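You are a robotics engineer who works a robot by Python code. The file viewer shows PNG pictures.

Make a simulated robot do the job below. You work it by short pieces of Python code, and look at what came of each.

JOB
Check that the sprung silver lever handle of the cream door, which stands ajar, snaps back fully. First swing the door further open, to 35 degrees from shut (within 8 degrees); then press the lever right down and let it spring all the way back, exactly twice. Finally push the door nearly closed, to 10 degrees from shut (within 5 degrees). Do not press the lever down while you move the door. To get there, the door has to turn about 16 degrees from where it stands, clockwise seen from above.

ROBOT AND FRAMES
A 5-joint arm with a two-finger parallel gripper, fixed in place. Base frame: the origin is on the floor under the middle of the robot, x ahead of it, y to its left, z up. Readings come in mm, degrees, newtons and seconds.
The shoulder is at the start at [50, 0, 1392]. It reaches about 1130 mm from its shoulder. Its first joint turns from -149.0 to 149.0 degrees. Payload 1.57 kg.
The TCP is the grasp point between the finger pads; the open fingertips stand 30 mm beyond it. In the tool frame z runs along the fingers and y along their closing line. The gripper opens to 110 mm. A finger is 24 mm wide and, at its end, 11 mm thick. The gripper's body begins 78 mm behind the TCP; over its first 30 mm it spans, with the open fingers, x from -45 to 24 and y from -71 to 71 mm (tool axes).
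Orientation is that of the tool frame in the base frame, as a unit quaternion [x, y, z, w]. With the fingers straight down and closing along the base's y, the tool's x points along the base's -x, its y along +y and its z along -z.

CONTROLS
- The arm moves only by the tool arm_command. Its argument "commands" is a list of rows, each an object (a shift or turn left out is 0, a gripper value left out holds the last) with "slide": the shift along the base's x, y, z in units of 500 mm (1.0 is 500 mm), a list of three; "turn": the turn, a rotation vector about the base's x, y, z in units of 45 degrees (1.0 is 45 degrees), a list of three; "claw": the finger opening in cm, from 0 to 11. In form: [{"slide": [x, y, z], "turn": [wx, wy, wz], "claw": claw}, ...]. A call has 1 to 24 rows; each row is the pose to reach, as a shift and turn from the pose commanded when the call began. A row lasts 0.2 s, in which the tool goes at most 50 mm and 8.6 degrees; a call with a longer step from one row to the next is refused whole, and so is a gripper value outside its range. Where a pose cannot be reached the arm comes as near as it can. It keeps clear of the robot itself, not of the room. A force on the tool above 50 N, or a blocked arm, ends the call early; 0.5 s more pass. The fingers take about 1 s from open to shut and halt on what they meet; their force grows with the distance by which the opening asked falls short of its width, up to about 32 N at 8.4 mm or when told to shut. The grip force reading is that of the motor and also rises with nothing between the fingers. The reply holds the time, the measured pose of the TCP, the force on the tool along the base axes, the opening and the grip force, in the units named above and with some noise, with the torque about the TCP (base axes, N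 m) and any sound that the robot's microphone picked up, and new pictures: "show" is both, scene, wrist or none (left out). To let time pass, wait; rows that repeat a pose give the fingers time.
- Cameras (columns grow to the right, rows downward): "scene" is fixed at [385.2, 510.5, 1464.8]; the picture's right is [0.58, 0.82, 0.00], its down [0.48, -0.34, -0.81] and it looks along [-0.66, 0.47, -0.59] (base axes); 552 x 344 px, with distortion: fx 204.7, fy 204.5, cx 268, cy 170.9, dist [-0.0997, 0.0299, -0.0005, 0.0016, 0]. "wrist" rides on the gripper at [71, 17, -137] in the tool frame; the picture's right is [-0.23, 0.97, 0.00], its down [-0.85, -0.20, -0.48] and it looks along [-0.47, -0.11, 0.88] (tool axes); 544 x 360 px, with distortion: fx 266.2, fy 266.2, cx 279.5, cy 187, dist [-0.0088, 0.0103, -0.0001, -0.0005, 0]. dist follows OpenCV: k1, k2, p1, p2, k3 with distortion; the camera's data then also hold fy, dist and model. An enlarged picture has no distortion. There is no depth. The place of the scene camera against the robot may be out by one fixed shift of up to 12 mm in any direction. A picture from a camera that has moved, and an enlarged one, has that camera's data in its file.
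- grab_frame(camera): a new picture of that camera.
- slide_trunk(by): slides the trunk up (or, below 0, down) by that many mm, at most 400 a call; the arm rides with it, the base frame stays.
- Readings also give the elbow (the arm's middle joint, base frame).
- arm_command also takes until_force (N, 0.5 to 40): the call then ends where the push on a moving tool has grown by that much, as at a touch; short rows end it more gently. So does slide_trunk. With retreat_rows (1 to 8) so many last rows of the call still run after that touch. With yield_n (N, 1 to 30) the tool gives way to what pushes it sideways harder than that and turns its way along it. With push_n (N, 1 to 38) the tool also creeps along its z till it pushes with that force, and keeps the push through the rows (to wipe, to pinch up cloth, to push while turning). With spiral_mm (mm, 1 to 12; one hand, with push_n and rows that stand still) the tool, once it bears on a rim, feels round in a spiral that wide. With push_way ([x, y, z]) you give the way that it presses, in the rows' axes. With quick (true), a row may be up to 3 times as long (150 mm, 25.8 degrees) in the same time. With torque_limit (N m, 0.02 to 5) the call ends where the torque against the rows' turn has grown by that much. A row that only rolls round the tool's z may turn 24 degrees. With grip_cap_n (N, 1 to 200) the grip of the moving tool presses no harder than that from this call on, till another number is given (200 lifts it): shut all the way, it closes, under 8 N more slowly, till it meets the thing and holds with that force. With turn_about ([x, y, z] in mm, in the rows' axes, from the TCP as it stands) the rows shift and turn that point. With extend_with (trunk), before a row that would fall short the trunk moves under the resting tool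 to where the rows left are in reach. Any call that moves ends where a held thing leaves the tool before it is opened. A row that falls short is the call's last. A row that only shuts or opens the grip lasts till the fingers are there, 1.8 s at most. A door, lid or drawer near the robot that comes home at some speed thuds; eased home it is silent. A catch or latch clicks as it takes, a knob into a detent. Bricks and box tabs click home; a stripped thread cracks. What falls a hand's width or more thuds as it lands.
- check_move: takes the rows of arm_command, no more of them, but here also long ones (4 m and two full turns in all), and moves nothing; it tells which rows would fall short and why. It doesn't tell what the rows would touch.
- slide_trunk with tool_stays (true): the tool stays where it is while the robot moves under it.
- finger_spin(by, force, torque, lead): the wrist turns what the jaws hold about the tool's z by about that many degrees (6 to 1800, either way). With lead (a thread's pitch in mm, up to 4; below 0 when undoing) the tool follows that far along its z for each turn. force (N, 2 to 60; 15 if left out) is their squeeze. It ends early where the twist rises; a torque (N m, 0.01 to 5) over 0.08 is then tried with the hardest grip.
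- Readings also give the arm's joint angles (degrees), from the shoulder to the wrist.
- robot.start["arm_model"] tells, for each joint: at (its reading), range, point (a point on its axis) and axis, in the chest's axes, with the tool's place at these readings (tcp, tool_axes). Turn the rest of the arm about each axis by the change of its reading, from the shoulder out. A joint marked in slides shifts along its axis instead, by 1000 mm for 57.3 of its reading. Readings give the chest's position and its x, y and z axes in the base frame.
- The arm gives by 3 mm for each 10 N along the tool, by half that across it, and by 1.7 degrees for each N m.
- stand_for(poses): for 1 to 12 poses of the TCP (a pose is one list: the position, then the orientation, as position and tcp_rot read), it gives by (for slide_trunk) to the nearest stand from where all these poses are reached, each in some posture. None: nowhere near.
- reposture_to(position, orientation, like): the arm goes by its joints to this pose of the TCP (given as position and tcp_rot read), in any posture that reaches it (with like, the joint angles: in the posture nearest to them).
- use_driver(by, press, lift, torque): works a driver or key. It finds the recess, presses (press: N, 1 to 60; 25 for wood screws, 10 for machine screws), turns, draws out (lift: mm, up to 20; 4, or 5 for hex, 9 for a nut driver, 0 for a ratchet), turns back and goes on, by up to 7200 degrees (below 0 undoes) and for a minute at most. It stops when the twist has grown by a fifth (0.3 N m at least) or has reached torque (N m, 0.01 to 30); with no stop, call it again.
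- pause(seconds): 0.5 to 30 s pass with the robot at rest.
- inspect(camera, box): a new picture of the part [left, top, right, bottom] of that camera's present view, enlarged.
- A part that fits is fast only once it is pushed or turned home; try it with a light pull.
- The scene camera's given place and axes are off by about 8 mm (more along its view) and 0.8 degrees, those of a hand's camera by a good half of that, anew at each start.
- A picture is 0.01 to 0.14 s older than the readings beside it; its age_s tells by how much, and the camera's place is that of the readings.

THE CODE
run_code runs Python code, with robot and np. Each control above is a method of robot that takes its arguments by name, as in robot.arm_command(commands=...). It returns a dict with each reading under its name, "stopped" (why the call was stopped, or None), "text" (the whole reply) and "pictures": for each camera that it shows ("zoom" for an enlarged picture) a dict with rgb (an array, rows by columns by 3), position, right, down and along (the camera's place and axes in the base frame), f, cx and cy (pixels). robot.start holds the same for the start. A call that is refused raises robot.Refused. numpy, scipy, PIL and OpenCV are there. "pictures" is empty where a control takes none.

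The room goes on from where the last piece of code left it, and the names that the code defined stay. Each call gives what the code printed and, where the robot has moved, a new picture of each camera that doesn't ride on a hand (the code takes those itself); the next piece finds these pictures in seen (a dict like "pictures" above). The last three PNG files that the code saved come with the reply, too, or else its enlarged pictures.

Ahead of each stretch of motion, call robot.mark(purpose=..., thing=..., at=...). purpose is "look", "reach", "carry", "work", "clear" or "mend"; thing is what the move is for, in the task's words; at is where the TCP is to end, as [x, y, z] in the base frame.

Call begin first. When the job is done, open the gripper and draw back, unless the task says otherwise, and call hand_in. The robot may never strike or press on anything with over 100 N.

Request:
begin()

```text
The code runs in /workdir/runs/start0.
t: 0.0
position: [-31.6, 586.0, 1154.1]
tcp_rot: [0.001, 1.0, 0.0, 0.0]
ft_force: [-0.4, -0.8, 0.6]
moment: [-0.02, -0.02, 0.01]
gripper_width: 110.3
grasp_force: 0.0
joint angles: [-97.9, 0.0, 0.0, 4.1, 0.0, -90.0, 97.9]
elbow: [-17.1, 485.6, 1391.7]
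trunk travel left (down, up): [-887.0, 83.0]
chest position: [-0.1, -0.0, 1391.9]
chest axes: [[1.0, 0.0, 0.0003], [0.0, 1.0, -0.0001], [-0.0003, 0.0001, 1.0]]
at 0 s; pictures: scene
```

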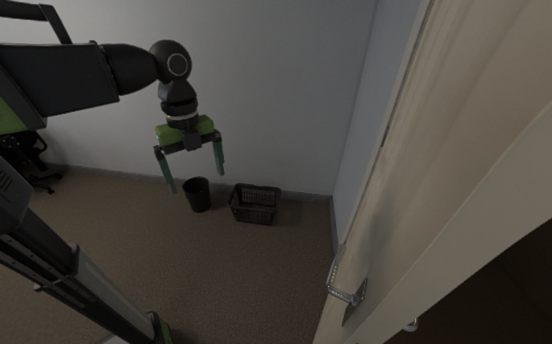

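```python
import json
s=robot.start
for k,v in s.items():
    if k!='pictures': print(k, v)
for k,p in s['pictures'].items():
    print(k,{a:b for a,b in p.items() if a!='rgb'})
from PIL import Image
w=robot.grab_frame(camera='wrist')
print(w['text'])
for k,p in w['pictures'].items():
    print(k,{a:b for a,b in p.items() if a!='rgb'})
    Image.fromarray(p['rgb']).resize((1088,720),Image.LANCZOS).save('w0.png')
p=s['pictures']['scene']
Image.fromarray(p['rgb']).resize((1656,1032),Image.LANCZOS).save('s0.png')
```

```text
stopped None
text t: 0.0
position: [-31.6, 586.0, 1154.1]
tcp_rot: [0.001, 1.0, 0.0, 0.0]
ft_force: [-0.4, -0.8, 0.6]
moment: [-0.02, -0.02, 0.01]
gripper_width: 110.3
grasp_force: 0.0
joint angles: [-97.9, 0.0, 0.0, 4.1, 0.0, -90.0, 97.9]
elbow: [-17.1, 485.6, 1391.7]
trunk travel left (down, up): [-887.0, 83.0]
chest position: [-0.1, -0.0, 1391.9]
chest axes: [[1.0, 0.0, 0.0003], [0.0, 1.0, -0.0001], [-0.0003, 0.0001, 1.0]]
t 0.0
position [-31.6, 586.0, 1154.1]
tcp_rot [0.001, 1.0, 0.0, 0.0]
ft_force [-0.4, -0.8, 0.6]
moment [-0.02, -0.02, 0.01]
gripper_width 110.3
grasp_force 0.0
joint angles [-97.9, 0.0, 0.0, 4.1, 0.0, -90.0, 97.9]
elbow [-17.1, 485.6, 1391.7]
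trunk travel left (down, up) [-887.0, 83.0]
chest position [-0.1, -0.0, 1391.9]
chest axes [[1.0, 0.0, 0.0003], [0.0, 1.0, -0.0001], [-0.0003, 0.0001, 1.0]]
arm_model {'at': [-97.9, 0.0, 0.0, 4.07, 0.0, -90.0, 97.9], 'range': [[-147.0, 147.0], [0.0, 0.0], [0.0, 0.0], [0.0, 22.0], [-164.0, 164.0], [-115.0, 115.0], [-172.0, 172.0]], 'point': [[50.3, -0.1, -109.9], [50.4, -0.1, 0.1], [-4.6, 396.1, 0.2], [-17.1, 486.2, 0.2], [-17.1, 486.2, 0.2], [-30.9, 585.3, 0.2], [-30.9, 585.3, -64.8]], 'axis': [[-0.0003, 0.0001, -1.0], [0.0, 0.0, 0.0], [0.0, 0.0, 0.0], [-0.1375, 0.9905, 0.0001], [-0.1375, 0.9905, 0.0001], [0.9905, 0.1375, -0.0002], [-0.0002, 0.0, -1.0]], 'slides': [False, False, False, True, False, False, False], 'tcp': [-30.9, 585.3, -237.8], 'tool_axes': [[-1.0, 0.0, 0.0002], [0.0, 1.0, 0.0], [-0.0002, 0.0, -1.0]]}
scene {'position': array([ 385.2,  510.5, 1464.8]), 'right': array([0.5774, 0.8165, 0.    ]), 'down': array([ 0.4779, -0.3379, -0.8108]), 'along': array([-0.662 ,  0.4682, -0.5853]), 'f': 204.7, 'cx': 268.0, 'cy': 170.9, 'fy': 204.5, 'dist': array([-0.0997,  0.0299, -0.0005,  0.0016,  0.    ]), 'model': 'radial', 'age_s': 0.087}
wrist {'position': array([-103.6,  602.8, 1290.4]), 'right': array([2.281e-01, 9.736e-01, 5.000e-04]), 'down': array([ 0.8554, -0.2006,  0.4775]), 'along': array([ 0.465 , -0.1085, -0.8786]), 'f': 266.2, 'cx': 279.5, 'cy': 187.0, 'fy': 266.2, 'dist': array([-0.0088,  0.0103, -0.0001, -0.0005,  0.    ]), 'model': 'radial', 'age_s': 0.091}
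taken
wrist {'position': array([-103.6,  602.8, 1290.4]), 'right': array([2.281e-01, 9.736e-01, 5.000e-04]), 'down': array([ 0.8554, -0.2006,  0.4775]), 'along': array([ 0.465 , -0.1085, -0.8786]), 'f': 266.2, 'cx': 279.5, 'cy': 187.0, 'fy': 266.2, 'dist': array([-0.0088,  0.0103, -0.0001, -0.0005,  0.    ]), 'model': 'radial', 'age_s': 0.091}
at 0 s; pictures: w0.png, s0.png
```

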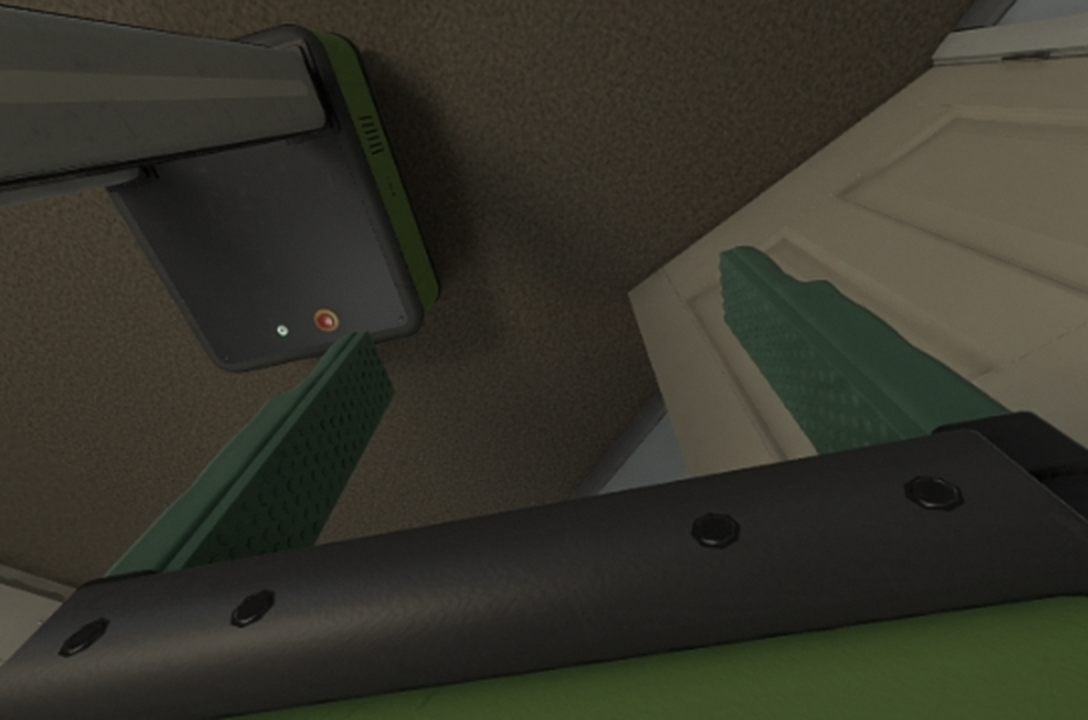

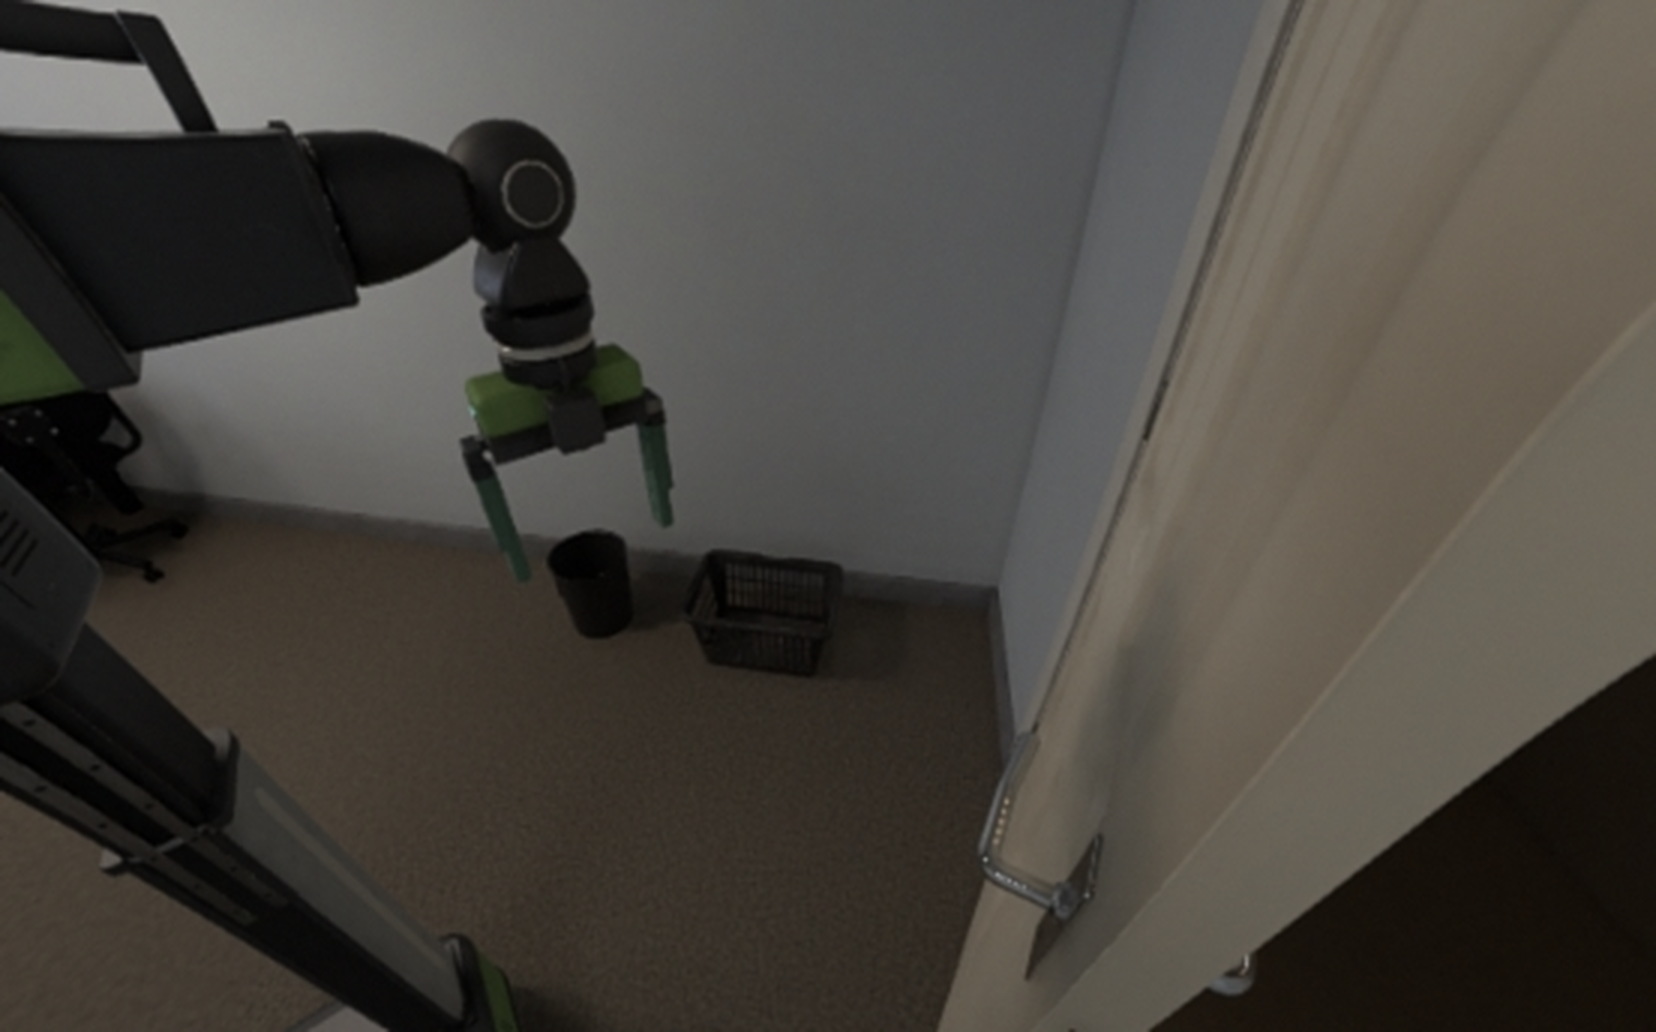

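```python
import cv2
from scipy.spatial.transform import Rotation as Rot
def ray(p,u,v):
    K=np.array([[p['f'],0,p['cx']],[0,p.get('fy',p['f']),p['cy']],[0,0,1.]])
    d=np.array(p.get('dist',np.zeros(5)),float)
    x,y=cv2.undistortPointsIter(np.array([[[u,v]]],float),K,d,None,None,(3,100,1e-9))[0,0]
    r=x*np.array(p['right'])+y*np.array(p['down'])+np.array(p['along'])
    return np.array(p['position'],float), r/np.linalg.norm(r)
def proj(p,X):
    X=np.atleast_2d(np.array(X,float))-np.array(p['position'])
    c=np.stack([X@np.array(p['right']),X@np.array(p['down']),X@np.array(p['along'])],1)
    K=np.array([[p['f'],0,p['cx']],[0,p.get('fy',p['f']),p['cy']],[0,0,1.]])
    d=np.array(p.get('dist',np.zeros(5)),float)
    return cv2.projectPoints(c,np.zeros(3),np.zeros(3),K,d)[0][:,0]
def atz(p,u,v,z):
    o,r=ray(p,u,v); return o+r*(z-o[2])/r[2]
W0=w['pictures']['wrist']; S0=s['pictures']['scene']
for uv in [(629,292),(933,65),(780,180),(666,410),(600,490),(660,395),(582,488)]:
    print(uv, atz(W0,uv[0]/2-.25,uv[1]/2-.25,8))
for uv in [(990,610),(1003,760),(850,598),(200,510)]:
    print(uv, atz(S0,uv[0]/3-.33,uv[1]/3-.33,0))
def zoom(cam,box,name,gain=1.0):
    z=robot.inspect(camera=cam,box=box)['pictures']['zoom']
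    im=np.clip(z['rgb'].astype(float)*gain,0,255).astype(np.uint8)
    Image.fromarray(im).save(name)
    print(name,z['rgb'].shape,{a:b for a,b in z.items() if a!='rgb'})
    return z
Z1=zoom('scene',[305,230,435,344],'z1.png',1.6)
Z2=zoom('wrist',[420,0,544,82],'z2.png',1.6)
Z3=zoom('wrist',[270,110,400,260],'z3.png',1.6)
```

```text
(629, 292) [384.00162599 669.80220872   8.        ]
(933, 65) [  38.0119597 1370.6202847    8.       ]
(780, 180) [ 196.64438857 1052.28667128    8.        ]
(666, 410) [756.34449188 713.38426116   8.        ]
(600, 490) [1001.95048741  473.85942358    8.        ]
(660, 395) [703.07885174 703.69036155   8.        ]
(582, 488) [981.28555217 421.02601676   8.        ]
(990, 610) [-456.89483723 1870.73607112    0.        ]
(1003, 760) [ -52.27101898 1464.43991622    0.        ]
(850, 598) [-778.60568827 1522.63980138    0.        ]
(200, 510) [-2852.74618523  -509.63668797     0.        ]
z1.png (347, 552, 3) {'position': array([ 385.2,  510.5, 1464.8]), 'right': array([0.5774, 0.8165, 0.    ]), 'down': array([ 0.4779, -0.3379, -0.8108]), 'along': array([-0.662 ,  0.4682, -0.5853]), 'f': 550.4, 'cx': -17.9, 'cy': -161.0, 'age_s': 0.087}
z2.png (358, 544, 3) {'position': array([-103.6,  602.8, 1290.4]), 'right': array([2.281e-01, 9.736e-01, 5.000e-04]), 'down': array([ 0.8554, -0.2006,  0.4775]), 'along': array([ 0.465 , -0.1085, -0.8786]), 'f': 1156.1, 'cx': -606.9, 'cy': 812.9, 'age_s': 0.091}
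z3.png (358, 544, 3) {'position': array([-103.6,  602.8, 1290.4]), 'right': array([2.281e-01, 9.736e-01, 5.000e-04]), 'down': array([ 0.8554, -0.2006,  0.4775]), 'along': array([ 0.465 , -0.1085, -0.8786]), 'f': 634.7, 'cx': 139.3, 'cy': 183.8, 'age_s': 0.091}
at 0 s; pictures: z1.png, z2.png, z3.png
```

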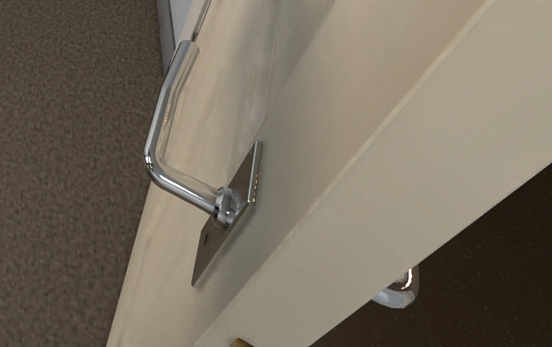

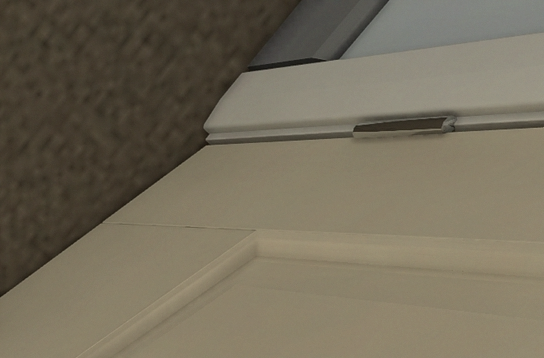

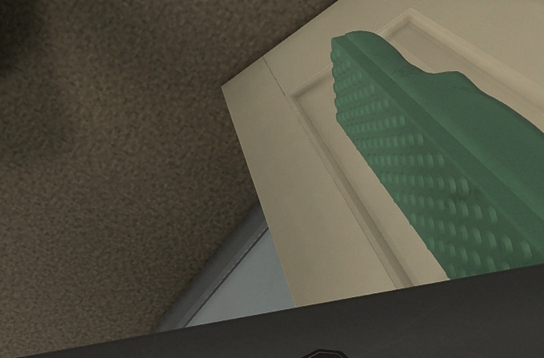

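```python
np.set_printoptions(precision=2,suppress=True)
def az(p,u,v):
    o,r=ray(p,u,v); return np.degrees(np.arctan2(r[1],r[0])), np.degrees(np.arcsin(r[2]))
print('scene edge',[az(Z1,*uv) for uv in [(495,0),(300,226),(195,347)]])
print('scene far edge',[az(Z1,*uv) for uv in [(551,165),(310,347)]])
print('wrist edge',[az(Z3,*uv) for uv in [(221,87),(296,305)]], atz(Z3,221,87,8))
print('wrist hinge',[az(Z2,*uv) for uv in [(207,145),(355,131),(450,124),(543,127)]], atz(Z2,207,145,8))
print('scene hinge',[az(S0,u/3-.33,v/3-.33) for u,v in [(1157,410),(1296,5),(1040,720)]])
H=np.array([38,1371.,0]); E=np.array([384,670.,0]); d=(E-H)/np.linalg.norm(E-H); n=np.array([d[1],-d[0],0])
def onplane(p,u,v,off):
    o,r=ray(p,u,v); t=(off-(o-H)@n)/(r@n); X=o+t*r; return X,(X-H)@d
print('cam off',(S0['position']-H)@n)
for nm,uv,off in [('plate top near',(260,142),3),('plate low',(193,286),3),('plate c',(250,203),3),('neck base',(234,208),5),('elbow',(152,165),55),('tip',(188,43),45)]:
    print(nm,az(Z1,*uv),onplane(Z1,*uv,off))
print(robot.check_move(commands=[{'slide':[0,0,-0.05]},{'slide':[0,0,-0.1]},{'slide':[0,0,-0.2]},{'slide':[0,0,-0.4]}])['text'])
```

```text
scene edge [(np.float64(89.19639531584053), np.float64(-36.040796640512596)), (np.float64(89.38659391927293), np.float64(-58.70876550452974)), (np.float64(89.70526140909243), np.float64(-70.50383158467852))]
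scene far edge [(np.float64(78.91493993467901), np.float64(-43.238580001303056)), (np.float64(79.16065999914474), np.float64(-63.86219811953812))]
wrist edge [(np.float64(7.424070170203293), np.float64(-68.90635297404721)), (np.float64(7.781758465359318), np.float64(-48.72599178784449))] [386.93 666.72   8.  ]
wrist hinge [(np.float64(79.2604258368889), np.float64(-58.575051682990335)), (np.float64(79.61554947849345), np.float64(-54.29647202806396)), (np.float64(79.69672666483024), np.float64(-51.77184302454217)), (np.float64(79.33307781107528), np.float64(-49.381035821364215))] [  42.41 1372.62    8.  ]
scene hinge [(np.float64(111.80118210307977), np.float64(-22.205137253294243)), (np.float64(111.82123174152946), np.float64(5.166444377413039)), (np.float64(111.98631692705749), np.float64(-50.05651641548389))]
cam off 69.51904599091597
plate top near (np.float64(98.7899019254718), np.float64(-55.739976686348434)) (array([ 351.36,  729.35, 1139.67]), np.float64(714.0707624348631))
plate low (np.float64(95.93108088512909), np.float64(-67.72929214384172)) (array([365.42, 700.86, 997.48]), np.float64(745.8482186635133))
plate c (np.float64(95.77150345325548), np.float64(-60.07971359280899)) (array([ 366.1 ,  699.49, 1134.73]), np.float64(747.370348641166))
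neck base (np.float64(97.16441831671551), np.float64(-61.21612866439897)) (array([ 360.62,  706.08, 1106.  ]), np.float64(739.0367044837301))
elbow (np.float64(111.10149486604925), np.float64(-62.38146367756562)) (array([ 327.18,  660.86, 1156.76]), np.float64(764.784037528373))
tip (np.float64(112.52202449560028), np.float64(-51.605792932903086)) (array([241.53, 856.98, 991.46]), np.float64(551.0116277572299))
would fall short: row 1, 2, 3, 4 (row 1: the arm can't take that pose from this posture; short by 25.0 mm and 0.0 degrees; the last pose is in reach with the trunk moved by -200.0 mm; with extend_with the robot looks for a place from which the rows are in reach)
at 0 s; pictures: scene
```

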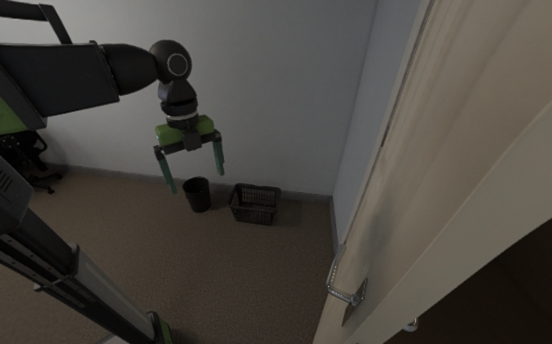

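```python
AM=s['arm_model']
def fk(q,chest=np.array([0,0,1391.9])):
    R=np.array(AM['tool_axes']).T; P=np.array(AM['tcp'],float)
    for i in range(6,-1,-1):
        a=np.array(AM['axis'][i]); dq=q[i]-AM['at'][i]
        if np.linalg.norm(a)<.5: continue
        a=a/np.linalg.norm(a)
        if AM['slides'][i]: P=P+a*dq*1000/57.3
        else:
            M=Rot.from_rotvec(a*np.radians(dq)).as_matrix(); c=np.array(AM['point'][i]); P=c+M@(P-c); R=M@R
    return P+chest,Rot.from_matrix(R)
def mkrows(P0,R0,poses,claws=None):
    rows=[];pp,rp=P0,R0;ms=0;ma=0
    for i,(P,R) in enumerate(poses):
        r={'slide':((P-P0)/500).tolist(),'turn':(np.degrees((R*R0.inv()).as_rotvec())/45).tolist()}
        if claws is not None: r['claw']=float(claws[i] if hasattr(claws,'__len__') else claws)
        rows.append(r); ms=max(ms,np.linalg.norm(P-pp)); ma=max(ma,np.degrees((R*rp.inv()).magnitude())); pp,rp=P,R
    print('rows',len(rows),'max step',round(ms,1),round(ma,2))
    return rows
def dn(azd):
    a=np.radians(azd); d=np.array([np.cos(a),np.sin(a),0]); return d,np.array([d[1],-d[0],0])
def Rface(azd):
    d,n=dn(azd); return Rot.from_matrix(np.stack([d,np.cross(-n,d),-n],1))
def ease(N,ramp=3):
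    v=np.array([min(1,(i+.7)/ramp,(N-i-.3)/ramp) for i in range(N)]); return np.cumsum(v)/v.sum()
Pc,Rc=fk(AM['at'])
Wc=Pc-238*Rc.apply([0,0,1]); R1=Rface(-63.9); W1=np.array([-39,582,Wc[2]])
rv=(R1*Rc.inv()).as_rotvec()
poses=[]
for t in ease(20):
    R=Rot.from_rotvec(rv*t)*Rc; poses.append((Wc+(W1-Wc)*t+238*R.apply([0,0,1]),R))
    print(poses[-1][0], round((poses[-1][0]-H)@n))
rows=mkrows(Pc,Rc,poses,np.linspace(11,7,20))
print(robot.check_move(commands=rows)['text'])
```

```text
[ -26.07  582.25 1154.17] 407
[ -14.13  575.28 1154.92] 399
[   5.38  565.56 1157.8 ] 386
[  27.48  556.88 1163.38] 370
[  49.62  550.57 1171.36] 353
[  71.39  546.74 1181.59] 335
[  92.38  545.47 1193.88] 317
[ 112.18  546.77 1208.01] 298
[ 130.41  550.61 1223.7 ] 280
[ 146.74  556.93 1240.68] 263
[ 160.84  565.59 1258.62] 246
[ 172.45  576.45 1277.19] 231
[ 181.34  589.28 1296.04] 217
[ 187.33  603.84 1314.83] 206
[ 190.31  619.87 1333.2 ] 196
[ 190.22  637.07 1350.82] 188
[ 187.04  655.1  1367.35] 183
[ 181.58  671.76 1381.04] 181
[ 176.92  682.34 1388.99] 180
[ 174.73  686.71 1392.1 ] 180
rows 20 max step 24.7 7.82
would fall short: row 7, 8, 9, 10, 11, 12, 13, 14, 15, 16, 17, 18, 19, 20 (row 7: the arm would meet the robot's body; short by 14.0 mm and 4.0 degrees; no clear posture reaches the last pose from here; it does with the tool turned by [0.0, 0.0, 15.0] degrees about the base axes; with extend_with the robot looks for a place from which the rows are in reach)
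at 0 s; pictures: scene
```

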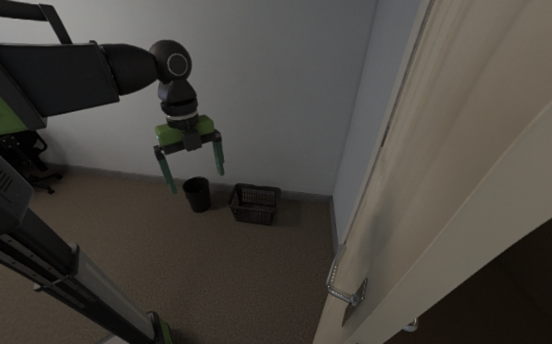

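```python
from scipy.optimize import least_squares
def ik(P,R,q0):
    def f(x):
        q=[x[0],0,0,x[1],x[2],x[3],x[4]]; p,r=fk(q,np.array([0,0,x[5]]))
        return np.r_[p-P,np.degrees((r*R.inv()).as_rotvec())*4]
    o=least_squares(f,q0); return o.x,o.cost
H=np.array([41,1372.,0])
def Rout(azt,roll=0,pitch=0):
    a=np.radians(azt); z=np.array([np.cos(a),np.sin(a),0]); y=np.array([0,0,1.]); 
    return Rot.from_matrix(np.stack([np.cross(y,z),y,z],1))*Rot.from_euler('x',pitch,degrees=True)*Rot.from_euler('z',roll,degrees=True)
for azd,off in [(-63.9,185),(-63.9,55),(-80.2,55),(-55.2,30),(-55.2,150)]:
    d,n=dn(azd); P=H+d*665+n*off; P[2]=1392.1
    for roll in (0,-10,180):
        for yaw in (0,15,30):
            R=Rout(azd+90+yaw,roll)
            t=robot.stand_for(poses=[list(P)+list(R.as_quat())])
            print(azd,off,roll,yaw,ik(P,R,[-98,5,-80,-70,170 if roll<100 else 0,1392])[0],t['text'][:100].replace('\n',' '))
```

```text
-63.9 185 0 0 [ -99.33    4.4   -90.01  -73.23  179.99 1391.92] by: None
-63.9 185 0 15 [ -96.62    1.19  -90.01  -55.52  179.99 1391.93] by: 0.0
-63.9 185 0 30 [ -91.82   -1.36  -90.01  -35.72  179.99 1391.94] by: None
-63.9 185 -10 0 [ -99.33    4.4   -90.01  -73.23  169.99 1391.91] by: None
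-63.9 185 -10 15 [ -96.62    1.19  -90.01  -55.52  169.99 1391.92] by: 0.0
-63.9 185 -10 30 [ -91.82   -1.36  -90.01  -35.72  169.99 1391.94] by: None
-63.9 185 180 0 [ -99.32    4.39  -90.01  -73.22   -0.01 1391.92] by: None
-63.9 185 180 15 [ -96.62    1.18  -90.01  -55.51   -0.01 1391.93] by: 0.0
-63.9 185 180 30 [ -91.81   -1.36  -90.01  -35.71   -0.01 1391.94] by: None
-63.9 55 0 0 [ -88.22    7.24  -90.01  -62.12  179.99 1391.95] by: 0.0
-63.9 55 0 15 [ -84.77    4.4   -90.01  -43.67  179.99 1391.96] by: 0.0
-63.9 55 0 30 [ -79.65    2.43  -90.01  -23.55  180.   1391.98] by: 0.0
-63.9 55 -10 0 [ -88.22    7.24  -90.01  -62.12  169.99 1391.94] by: 0.0
-63.9 55 -10 15 [ -84.77    4.4   -90.01  -43.67  169.99 1391.95] by: 0.0
-63.9 55 -10 30 [ -79.65    2.43  -90.01  -23.55  170.   1391.97] by: 0.0
-63.9 55 180 0 [ -88.22    7.24  -90.01  -62.12   -0.01 1391.95] by: 0.0
-63.9 55 180 15 [ -84.76    4.4   -90.01  -43.66   -0.01 1391.96] by: 0.0
-63.9 55 180 30 [ -79.65    2.43  -90.01  -23.55   -0.   1391.98] by: 0.0
-80.2 55 0 0 [-105.5     9.86  -90.01  -95.7   179.99 1391.88] by: None
-80.2 55 0 15 [-105.32    6.31  -90.01  -80.52  179.99 1391.89] by: None
-80.2 55 0 30 [-103.5     2.92  -90.01  -63.7   179.99 1391.91] by: None
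-80.2 55 -10 0 [-105.5     9.86  -90.01  -95.7   169.99 1391.88] by: None
-80.2 55 -10 15 [-105.32    6.31  -90.01  -80.52  169.99 1391.89] by: None
-80.2 55 -10 30 [-103.5     2.92  -90.01  -63.7   169.99 1391.9 ] by: None
-80.2 55 180 0 [-105.5     9.86  -90.01  -95.7    -0.01 1391.88] by: None
-80.2 55 180 15 [-105.32    6.3   -90.01  -80.52   -0.01 1391.89] by: None
-80.2 55 180 30 [-103.5     2.91  -90.01  -63.7    -0.01 1391.91] by: None
-55.2 30 0 0 [ -77.43    9.72  -90.01  -42.63  180.   1391.98] by: 0.0
-55.2 30 0 15 [ -72.99    7.79  -90.02  -23.19  180.   1392.  ] by: 0.0
-55.2 30 0 30 [ -67.64    6.98  -90.08   -2.84  180.07 1392.02] by: 0.0
-55.2 30 -10 0 [ -77.43    9.72  -90.01  -42.63  170.   1391.98] by: 0.0
-55.2 30 -10 15 [ -72.99    7.79  -90.02  -23.19  170.   1391.99] by: 0.0
-55.2 30 -10 30 [ -67.64    6.98  -90.08   -2.84  170.07 1392.01] by: 0.0
-55.2 30 180 0 [ -77.43    9.72  -90.01  -42.63   -0.   1391.98] by: 0.0
-55.2 30 180 15 [ -72.98    7.78  -90.02  -23.18    0.   1392.  ] by: 0.0
-55.2 30 180 30 [ -67.64    6.98  -90.08   -2.84    0.07 1392.02] by: 0.0
-55.2 150 0 0 [ -85.13    4.98  -90.01  -50.33  179.99 1391.96] by: 0.0
-55.2 150 0 15 [ -80.52    2.66  -90.01  -30.72  180.   1391.97] by: 0.0
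-55.2 150 0 30 [ -74.5     1.43  -90.02   -9.7   180.   1391.99] by: 0.0
-55.2 150 -10 0 [ -85.13    4.98  -90.01  -50.33  169.99 1391.95] by: 0.0
-55.2 150 -10 15 [ -80.52    2.66  -90.01  -30.72  170.   1391.97] by: 0.0
-55.2 150 -10 30 [ -74.5     1.43  -90.02   -9.7   170.   1391.99] by: 0.0
-55.2 150 180 0 [ -85.13    4.97  -90.01  -50.33   -0.01 1391.96] by: 0.0
-55.2 150 180 15 [ -80.51    2.66  -90.01  -30.71   -0.   1391.97] by: 0.0
-55.2 150 180 30 [ -74.5     1.43  -90.02   -9.7     0.   1391.99] by: 0.0
at 0 s; pictures: scene
```

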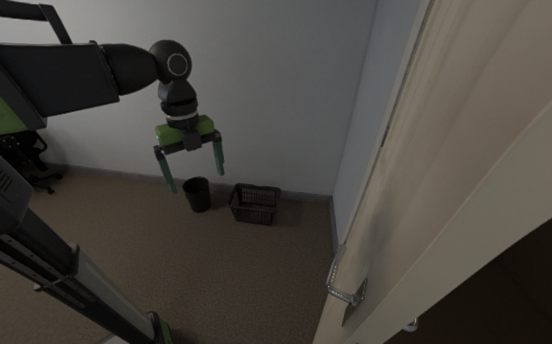

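```python
def ok(q1,q4,q5,q6,q7,z=1391.9):
    P,R=fk([q1,0,0,q4,q5,q6,q7],np.array([0,0,z]))
    return robot.stand_for(poses=[list(P)+list(R.as_quat())])['by']
print('q1 sweep down',[(q1,ok(q1,6,0,-90,98)) for q1 in (-90,-98,-100,-105,-115)])
print('q1 sweep level',[(q1,ok(q1,6,-90,-40,0)) for q1 in (-90,-98,-100,-105,-115)])
for z in (1391.9,1075):
  for q5 in (0,-30,-60,-90):
    print(z,q5,[(q6,ok(-104,8,q5,q6,0,z)) for q6 in (-50,-60,-65,-70,-80,-90,-100)])
```

```text
q1 sweep down [(-90, 0.0), (-98, 0.0), (-100, None), (-105, None), (-115, None)]
q1 sweep level [(-90, 0.0), (-98, 0.0), (-100, None), (-105, None), (-115, None)]
1391.9 0 [(-50, None), (-60, None), (-65, None), (-70, None), (-80, None), (-90, None), (-100, None)]
1391.9 -30 [(-50, None), (-60, None), (-65, None), (-70, None), (-80, None), (-90, None), (-100, None)]
1391.9 -60 [(-50, None), (-60, None), (-65, None), (-70, None), (-80, None), (-90, None), (-100, None)]
1391.9 -90 [(-50, None), (-60, None), (-65, None), (-70, None), (-80, None), (-90, None), (-100, None)]
1075 0 [(-50, None), (-60, None), (-65, None), (-70, None), (-80, None), (-90, None), (-100, None)]
1075 -30 [(-50, None), (-60, None), (-65, None), (-70, None), (-80, None), (-90, None), (-100, None)]
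1075 -60 [(-50, None), (-60, None), (-65, None), (-70, None), (-80, None), (-90, None), (-100, None)]
1075 -90 [(-50, None), (-60, None), (-65, None), (-70, None), (-80, None), (-90, None), (-100, None)]
at 0 s; pictures: scene
```

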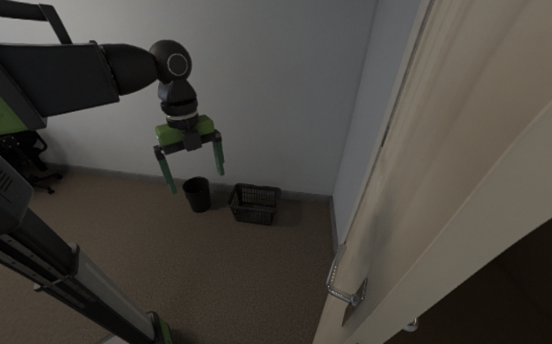

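```python
Zv=np.array([0,0,1.])
def Rt(azd,tilt):
    d,n=dn(azd); t=np.radians(tilt)
    return Rot.from_matrix(np.stack([n*np.cos(t)-Zv*np.sin(t),-d,-Zv*np.cos(t)-n*np.sin(t)],1))
LT=237.8
WZ=1391.9
def pose(azd,u,off,tilt):
    d,n=dn(azd); P=H+d*u+n*off; P[2]=WZ-LT*np.cos(np.radians(tilt)); return P,Rt(azd,tilt)
def line(P0,R0,P1,R1,N,ramp=3):
    rv=(R1*R0.inv()).as_rotvec(); out=[]
    for t in ease(N,ramp):
        R=Rot.from_rotvec(rv*t)*R0; P=P0+(P1-P0)*t; P[2]=WZ+LT*R.apply([0,0,1])[2]; out.append((P,R))
    return out
Pc=np.array(s['position'],float); Rc=Rot.from_quat(s['tcp_rot'])
P1,R1=pose(-63.9,680,125,20)
rows=mkrows(Pc,Rc,line(Pc,Rc,P1,R1,9),np.clip(np.linspace(9,-4,9),0,11))
c=robot.check_move(commands=rows)['text']; print(c)
def savew(p,name,g=1.5,sc=2):
    im=np.clip(p['rgb'].astype(float)*g,0,255).astype(np.uint8); Image.fromarray(im).resize((im.shape[1]*sc,im.shape[0]*sc),Image.LANCZOS).save(name)
if 'fall short' not in c:
    robot.mark(purpose='reach',thing='silver lever handle',at=P1.tolist())
    r=robot.arm_command(commands=rows,show='both'); print(r['text']); Pc,Rc=P1,R1
    rA=r; WA=r['pictures']['wrist']; savew(WA,'wA.png')
```

```text
rows 9 max step 44.8 5.14
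every row is in reach
t: 2.4
position: [226.8, 705.5, 1168.6]
tcp_rot: [-0.224, 0.959, 0.04, 0.169]
ft_force: [0.0, 0.5, 0.3]
moment: [0.01, -0.04, 0.0]
gripper_width: 0.0
grasp_force: 22.9
joint angles: [-81.1, 0.0, 0.0, 9.0, -16.6, -78.7, 56.5]
elbow: [141.4, 569.1, 1392.2]
joints allow a turn about the tool's z of: [110.0, -220.0]
trunk travel left (down, up): [-887.0, 83.0]
chest position: [-0.2, -0.0, 1391.9]
chest axes: [[1.0, 0.0, 0.0003], [0.0, 1.0, -0.0001], [-0.0003, 0.0001, 1.0]]
at 2 s; pictures: scene, wA.png
```

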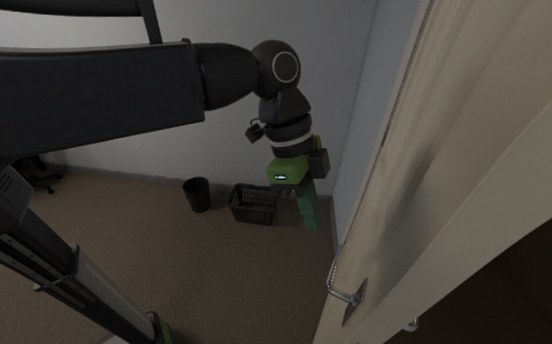

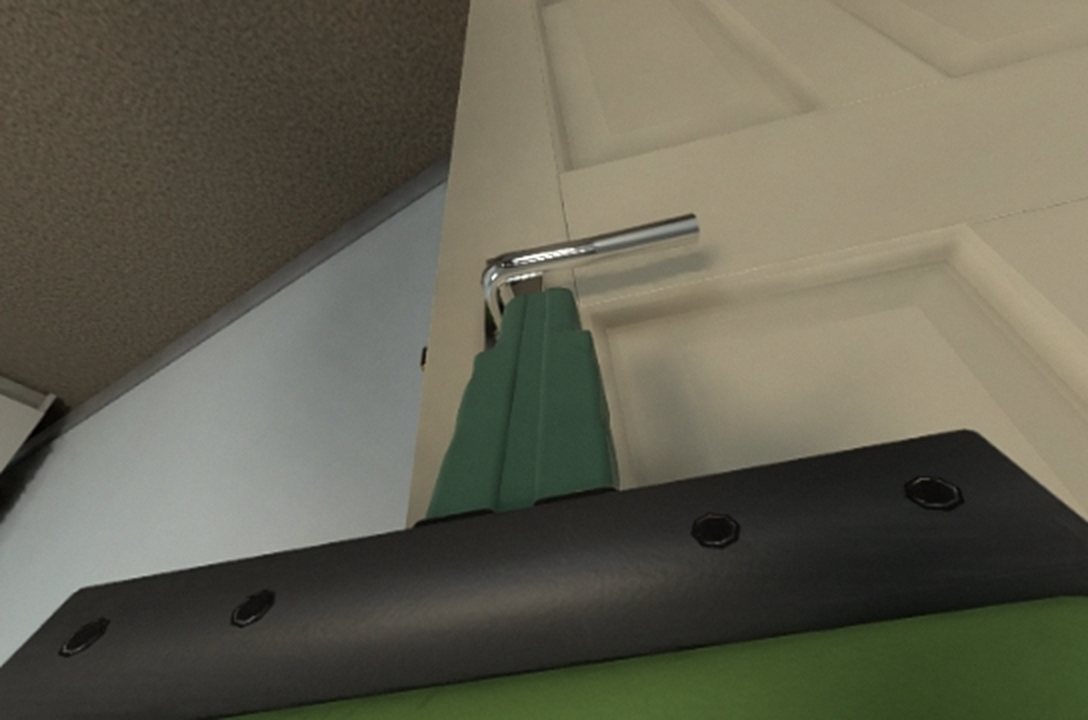

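```python
def zoom(cam,box,name,gain=1.5,sc=2):
    z=robot.inspect(camera=cam,box=box)['pictures']['zoom']; savew(z,name,gain,sc); return z
ZA=zoom('wrist',[205,90,365,196],'zA.png')
ZB=zoom('scene',[280,235,420,335],'zB.png')
ZC=zoom('scene',[240,130,390,240],'zC.png',2)
```

```text
at 2 s; pictures: zA.png, zB.png, zC.png
```

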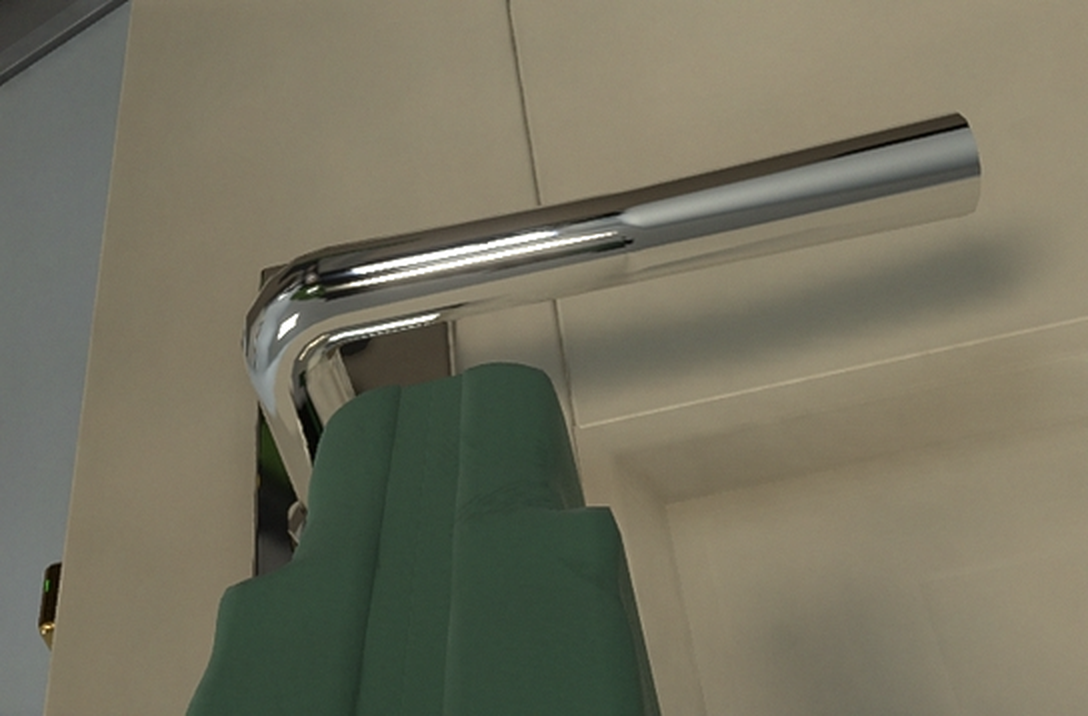

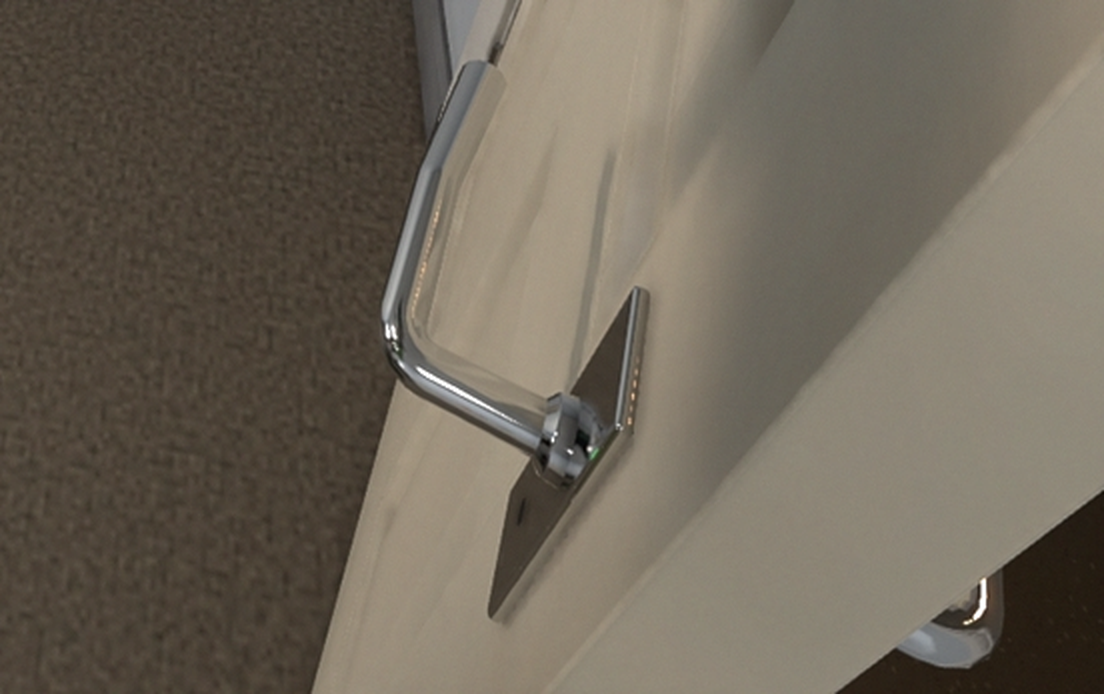

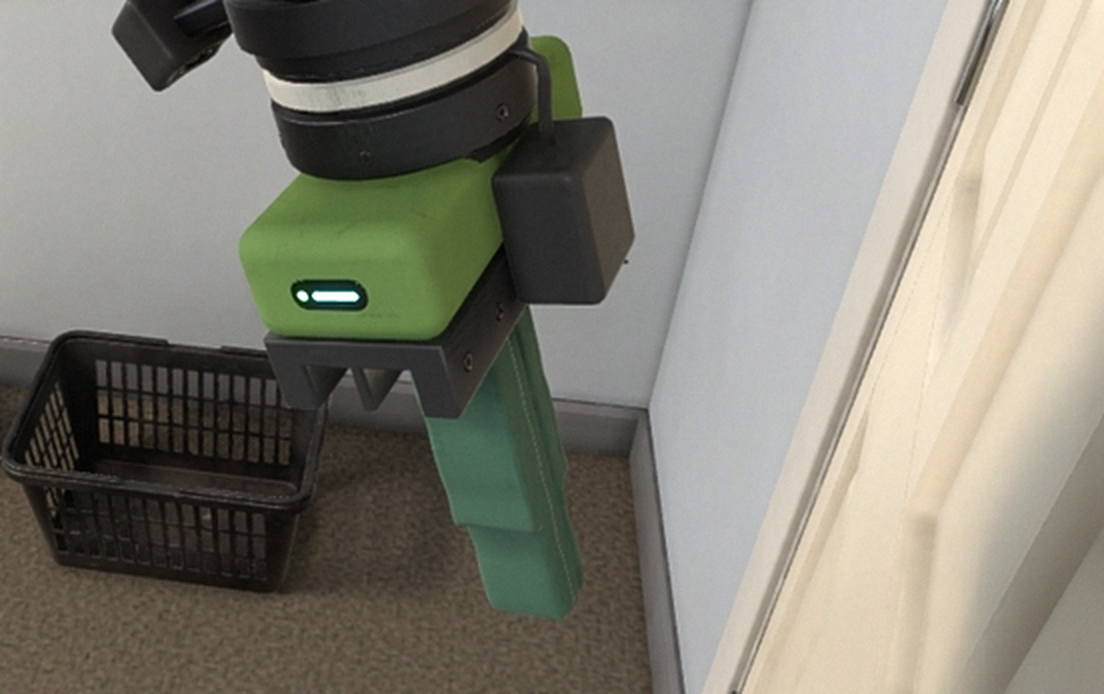

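```python
def h(uv): return uv[0]/2-.25,uv[1]/2-.25
def tri(*obs):
    A=np.zeros((3,3));b=np.zeros(3);L=[]
    for p,uv in obs:
        o,r=ray(p,*h(uv)); M=np.eye(3)-np.outer(r,r); A+=M;b+=M@o;L.append((o,M))
    X=np.linalg.solve(A,b); return X,[round(float(np.linalg.norm(M@(X-o))),1) for o,M in L]
def dc(X,azd=-63.9):
    d,n=dn(azd); return np.array([(X-H)@d,(X-H)@n,X[2]])
for nm,a,b in [('tip',(968,162),(483,76)),('bend',(628,238),(441,185)),('elb0',(320,292),(407,320)),('elb',(282,322),(412,352)),('plate',(262,270),(490,617))]:
    X,e=tri((ZA,a),(ZB,b)); print(nm,X,e,dc(X))
B=[(ZA,[az(ZA,*h(uv))[0] for uv in [(130,0),(47,715)]]+[az(WA,*h(uv))[0] for uv in [(470,0),(407,525)]]),(ZB,[az(ZB,*h(uv))[0] for uv in [(1103,35),(550,693)]]),(Z3,[7.42,7.78])]
print([b[1] for b in B])
def x2(b1,b2):
    o1,o2=b1[0]['position'][:2],b2[0]['position'][:2]; a1,a2=np.radians(np.mean(b1[1])),np.radians(np.mean(b2[1]))
    t=np.linalg.solve([[np.cos(a1),-np.cos(a2)],[np.sin(a1),-np.sin(a2)]],o2-o1); return np.r_[o1+t[0]*np.array([np.cos(a1),np.sin(a1)]),0]
for i,j in [(0,1),(0,2),(1,2)]: X=x2(B[i],B[j]); print(i,j,X,dc(X))
Pm=np.array(rA['position']);Rm=Rot.from_quat(rA['tcp_rot'])
for c in [(12,-11,30),(-12,-11,30),(-12,11,30),(12,11,30),(12,0,30),(-12,0,30),(24,-60,-78)]:
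    X=Pm+Rm.apply(c); print(c,proj(ZC,X)*2+.5,proj(ZA,X)*2+.5)
print('wall',[atz(WA,*h(uv),0) for uv in [(448,157),(70,408)]])
```

```text
tip [ 256.18  811.03 1031.39] [11.9, 11.9] [ 598.44   53.56 1031.39]
bend [ 276.14  758.21 1039.13] [12.0, 12.0] [ 654.65   58.87 1039.13]
elb0 [ 297.64  713.11 1037.49] [13.1, 13.1] [ 704.6    59.4  1037.49]
elb [ 304.96  707.69 1036.75] [12.7, 12.7] [ 712.7    55.21 1036.75]
plate [358.87 709.76 947.08] [11.2, 11.2] [734.55   5.89 947.08]
[[np.float64(-1.331561703847767), np.float64(-1.0674823999761933), np.float64(-1.5190398021357263), np.float64(-1.0718808392830297)], [np.float64(89.62776475120556), np.float64(89.66861716884371)], [7.42, 7.78]]
0 1 [386.15 664.66   0.  ] [787.06   1.24   0.  ]
0 2 [363.66 665.15   0.  ] [776.73  21.21   0.  ]
1 2 [386.17 668.15   0.  ] [783.93  -0.32   0.  ]
(12, -11, 30) [[453.96 679.66]] [[367.18 412.12]]
(-12, -11, 30) [[528.19 693.98]] [[427.46 622.97]]
(-12, 11, 30) [[550.82 639.41]] [[634.07 580.39]]
(12, 11, 30) [[478.75 627.51]] [[586.23 363.87]]
(12, 0, 30) [[466.61 653.06]] [[475.95 388.16]]
(-12, 0, 30) [[539.74 666.13]] [[530.09 601.82]]
(24, -60, -78) [[236.84 510.4 ]] [[-909.1  1254.52]]
wall [array([751.41, 649.17,  -0.  ]), array([1914.63, -534.38,    0.  ])]
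at 2 s; pictures: none, as the robot has not moved
```

```python
ZD=zoom('scene',[225,25,335,110],'zD.png',2.5)
ZE=zoom('scene',[280,195,340,235],'zE.png',2.2)
print(ZD['f'],ZE['f'])
```

```text
766.9 1714.9
at 2 s; pictures: zD.png, zE.png
```

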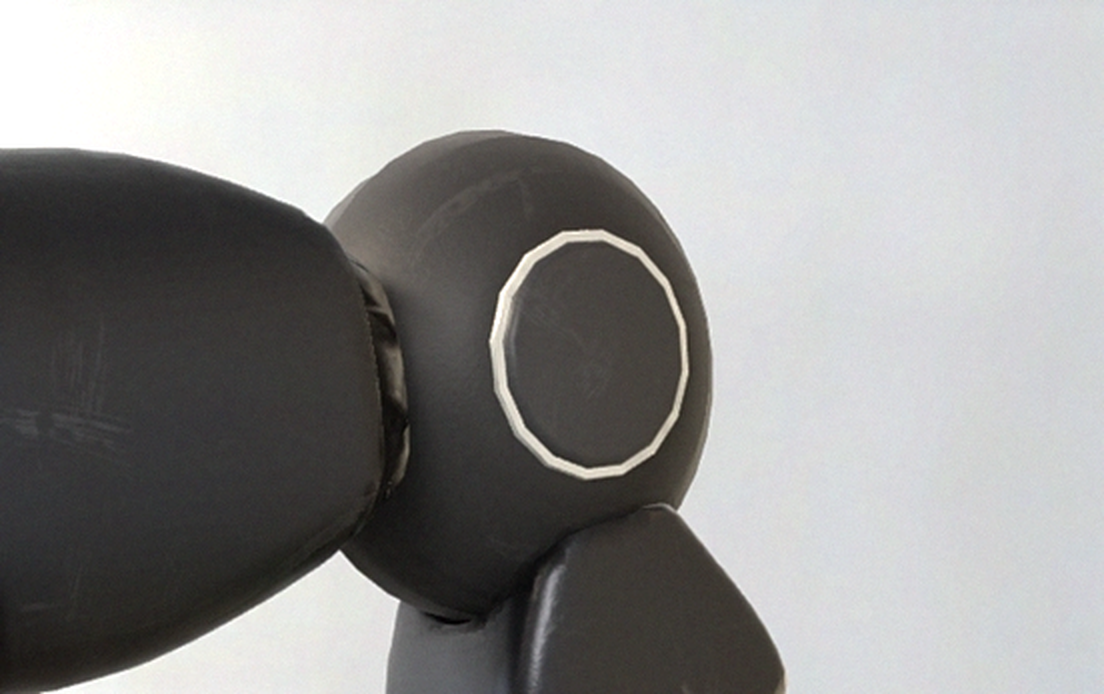

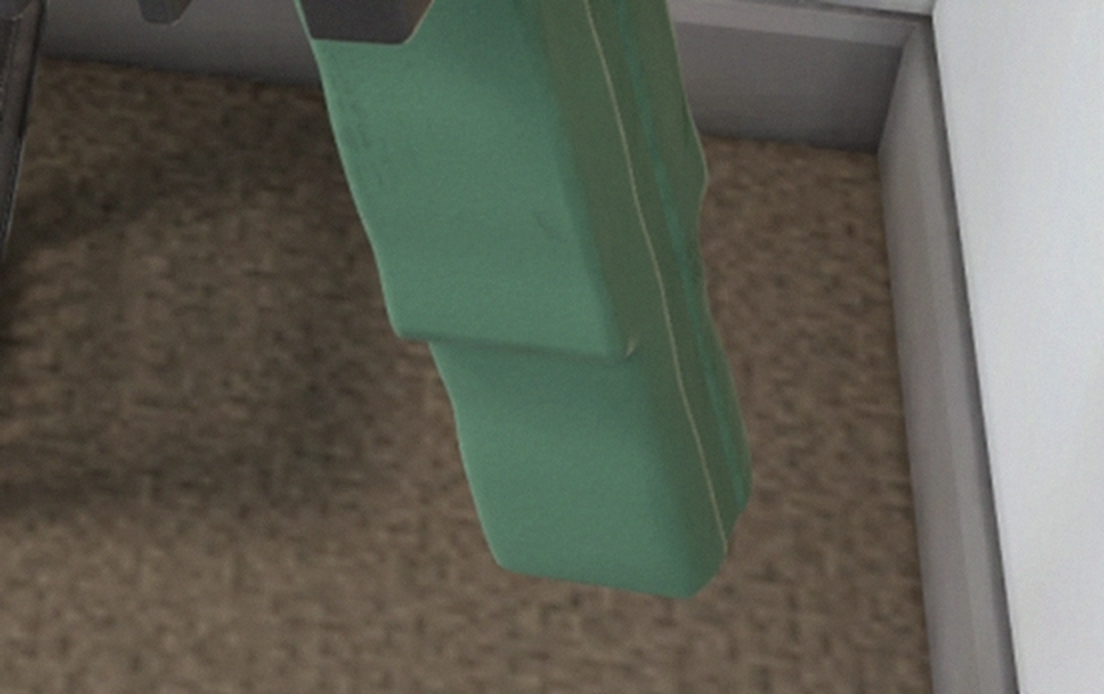

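```python
P0m=np.array(s['position']);R0m=Rot.from_quat(s['tcp_rot'])
def t3(uv): return uv[0]/3-1/3,uv[1]/3-1/3
def mk(p,uv,Rtool=None): o,r=ray(p,*uv); return (o,r,Rtool)
def corr(ob,x):
    o,r,Rtool=ob
    if Rtool is None: return o+x[0:3],Rot.from_rotvec(np.radians(x[3:6])).apply(r)
    return o+Rtool.apply(x[6:9]),Rot.from_rotvec(Rtool.apply(np.radians(x[9:12]))).apply(r)
known=[(mk(ZE,h((500,570))),Pm+Rm.apply([12,-11,30]),1.5),(mk(ZE,h((695,602))),Pm+Rm.apply([-12,-11,30]),1.5),
 (mk(ZD,h((499,384))),Pm+Rm.apply([0,0,-LT]),2),(mk(S0,t3((511,186))),P0m+R0m.apply([0,0,-LT]),2.5),
 (mk(S0,t3((525,582))),P0m+R0m.apply([-12,-60.5,30]),3),(mk(S0,t3((667,527))),P0m+R0m.apply([-12,60.5,30]),3),
 (mk(ZA,h((432,380)),Rm),Pm+Rm.apply([12,0,30]),1.),
 (mk(W0,h((368,333)),R0m),P0m+R0m.apply([12,-55,30]),1.5),(mk(W0,h((721,253)),R0m),P0m+R0m.apply([12,55,30]),1.5)]
pairs={'tip':((968,162),(483,76)),'bend':((628,238),(441,185)),'elb':((282,322),(412,352)),'plate':((262,270),(490,617))}
pts={k:[mk(ZA,h(a),Rm),mk(ZB,h(b))] for k,(a,b) in pairs.items()}
edge=[mk(ZA,h(uv),Rm) for uv in [(130,0),(47,715)]]+[mk(WA,h(uv),Rm) for uv in [(470,0),(407,525)]]+[mk(ZB,h(uv)) for uv in [(1103,35),(550,693)]]+[mk(Z3,uv,R0m) for uv in [(221,87),(296,305)]]
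hinge=[mk(Z2,uv,R0m) for uv in [(355,131),(450,124)]]+[mk(S0,t3(uv)) for uv in [(1157,410),(1040,720)]]+[mk(ZC,h((962,100)))]
corner=mk(Z3,(221,87),R0m); hcorner=mk(Z2,(207,145),R0m)
def pr(ob,X,x):
    o,r=corr(ob,x); v=X-o; return v-r*(v@r)
def vr(ob,XY,x):
    o,r=corr(ob,x); v=XY-o[:2]; hh=np.linalg.norm(r[:2]); e=(r[0]*v[1]-r[1]*v[0])/hh; return e/(0.7+0.002*np.linalg.norm(v)/hh)
def res(x):
    R=[x[0:3]/9,x[3:6]/.6,x[6:9]/3,x[9:12]/.35]
    for ob,X,sg in known: R.append(pr(ob,X,x)/sg)
    R.append([vr(ob,x[12:14],x) for ob in edge]); R.append([vr(ob,x[14:16],x) for ob in hinge])
    R.append(pr(corner,np.r_[x[12:14],8],x)/4)
    for i,k in enumerate(pts):
        for ob in pts[k]: R.append(pr(ob,x[16+3*i:19+3*i],x)/1.2)
    return np.concatenate(R)
x0=np.r_[np.zeros(12),386,667,41,1372,np.tile([300,750,1030],len(pts))]
o=least_squares(res,x0); X=o.x; print(o.cost,X[:16]); sd=np.sqrt(np.diag(np.linalg.inv(o.jac.T@o.jac))); print(sd)
print(o.fun)
def catz(ob,z): o_,r_=corr(ob,X); return o_+r_*(z-o_[2])/r_[2]
hc=catz(hcorner,8); cc=catz(corner,8); print(hc,cc)
v=np.r_[X[12:14],8]-hc; AZ0=np.degrees(np.arctan2(v[1],v[0])); print('door az',AZ0,np.linalg.norm(v))
H=hc*[1,1,0]
for i,k in enumerate(pts): print(k,X[16+3*i:19+3*i],dc(X[16+3*i:19+3*i],AZ0))
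wl=[catz(mk(WA,h(uv),Rm),0) for uv in [(448,157),(70,408)]]+[catz(mk(ZE,h((878,155))),0),catz(mk(Z2,(247,67),R0m),0),catz(mk(Z3,(258,198),R0m),0),catz(mk(Z3,(152,330),R0m),0)]
wl=np.array(wl); print(wl); vv=np.linalg.svd(wl-wl.mean(0))[2][0]; AZW=np.degrees(np.arctan(vv[1]/vv[0])); print('wall',AZW, 'door open',AZW-AZ0)
```

```text
15.394442360042877 [  -3.01  -11.85  -26.01    0.07   -0.25   -0.41   -4.74    2.47    6.89
   -0.13    0.07    0.07  385.59  671.02   40.78 1374.41]
[ 1.96  2.7   2.25  0.3   0.24  0.35  1.07  0.87  1.97  0.13  0.17  0.23
  1.65  1.34  3.4  11.76  1.45  2.07  3.03  1.47  1.53  2.7   1.55  1.28
  2.56  2.    1.38  3.48]
[-0.33 -1.32 -2.89  0.12 -0.42 -0.68 -1.58  0.82  2.3  -0.37  0.2   0.2
 -0.52 -0.69 -0.19  0.5   0.33  0.   -0.45 -0.59 -0.02  0.09  0.26 -0.32
  0.21  0.44 -0.24  0.36  0.49 -0.24 -0.34  0.19 -0.23  0.5   1.41 -0.51
  0.59 -1.41 -0.14  0.37 -0.07  0.15  0.05 -0.37  0.43  0.04 -0.55  0.15
 -0.14  0.07  0.14 -0.17 -0.4  -0.02 -0.15 -0.12 -0.52 -0.34  0.12  0.52
  0.34 -0.03 -0.1  -0.05  0.03  0.1   0.05  0.33  0.79  0.33 -0.33 -0.79
 -0.33 -0.06 -0.15 -0.06  0.06  0.15  0.06]
[  45.93 1374.61    8.  ] [387.4  671.12   8.  ]
door az -64.23123852368872 781.2879934495437
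tip [ 260.64  808.59 1015.28] [ 603.08   52.71 1015.28]
bend [ 281.15  755.4  1022.63] [ 659.89   57.36 1022.63]
elb [ 310.38  704.   1020.73] [ 718.89   53.38 1020.73]
plate [363.95 706.19 931.03] [740.21   4.19 931.03]
[[ 750.48  656.49    0.  ]
 [1901.05 -517.28    0.  ]
 [-420.59 1829.88    0.  ]
 [ -11.06 1409.81    0.  ]
 [ 678.42  709.37    0.  ]
 [1010.89  381.34    0.  ]]
wall -45.276897044111024 door open 18.954341479577693
at 2 s; pictures: none, as the robot has not moved
```

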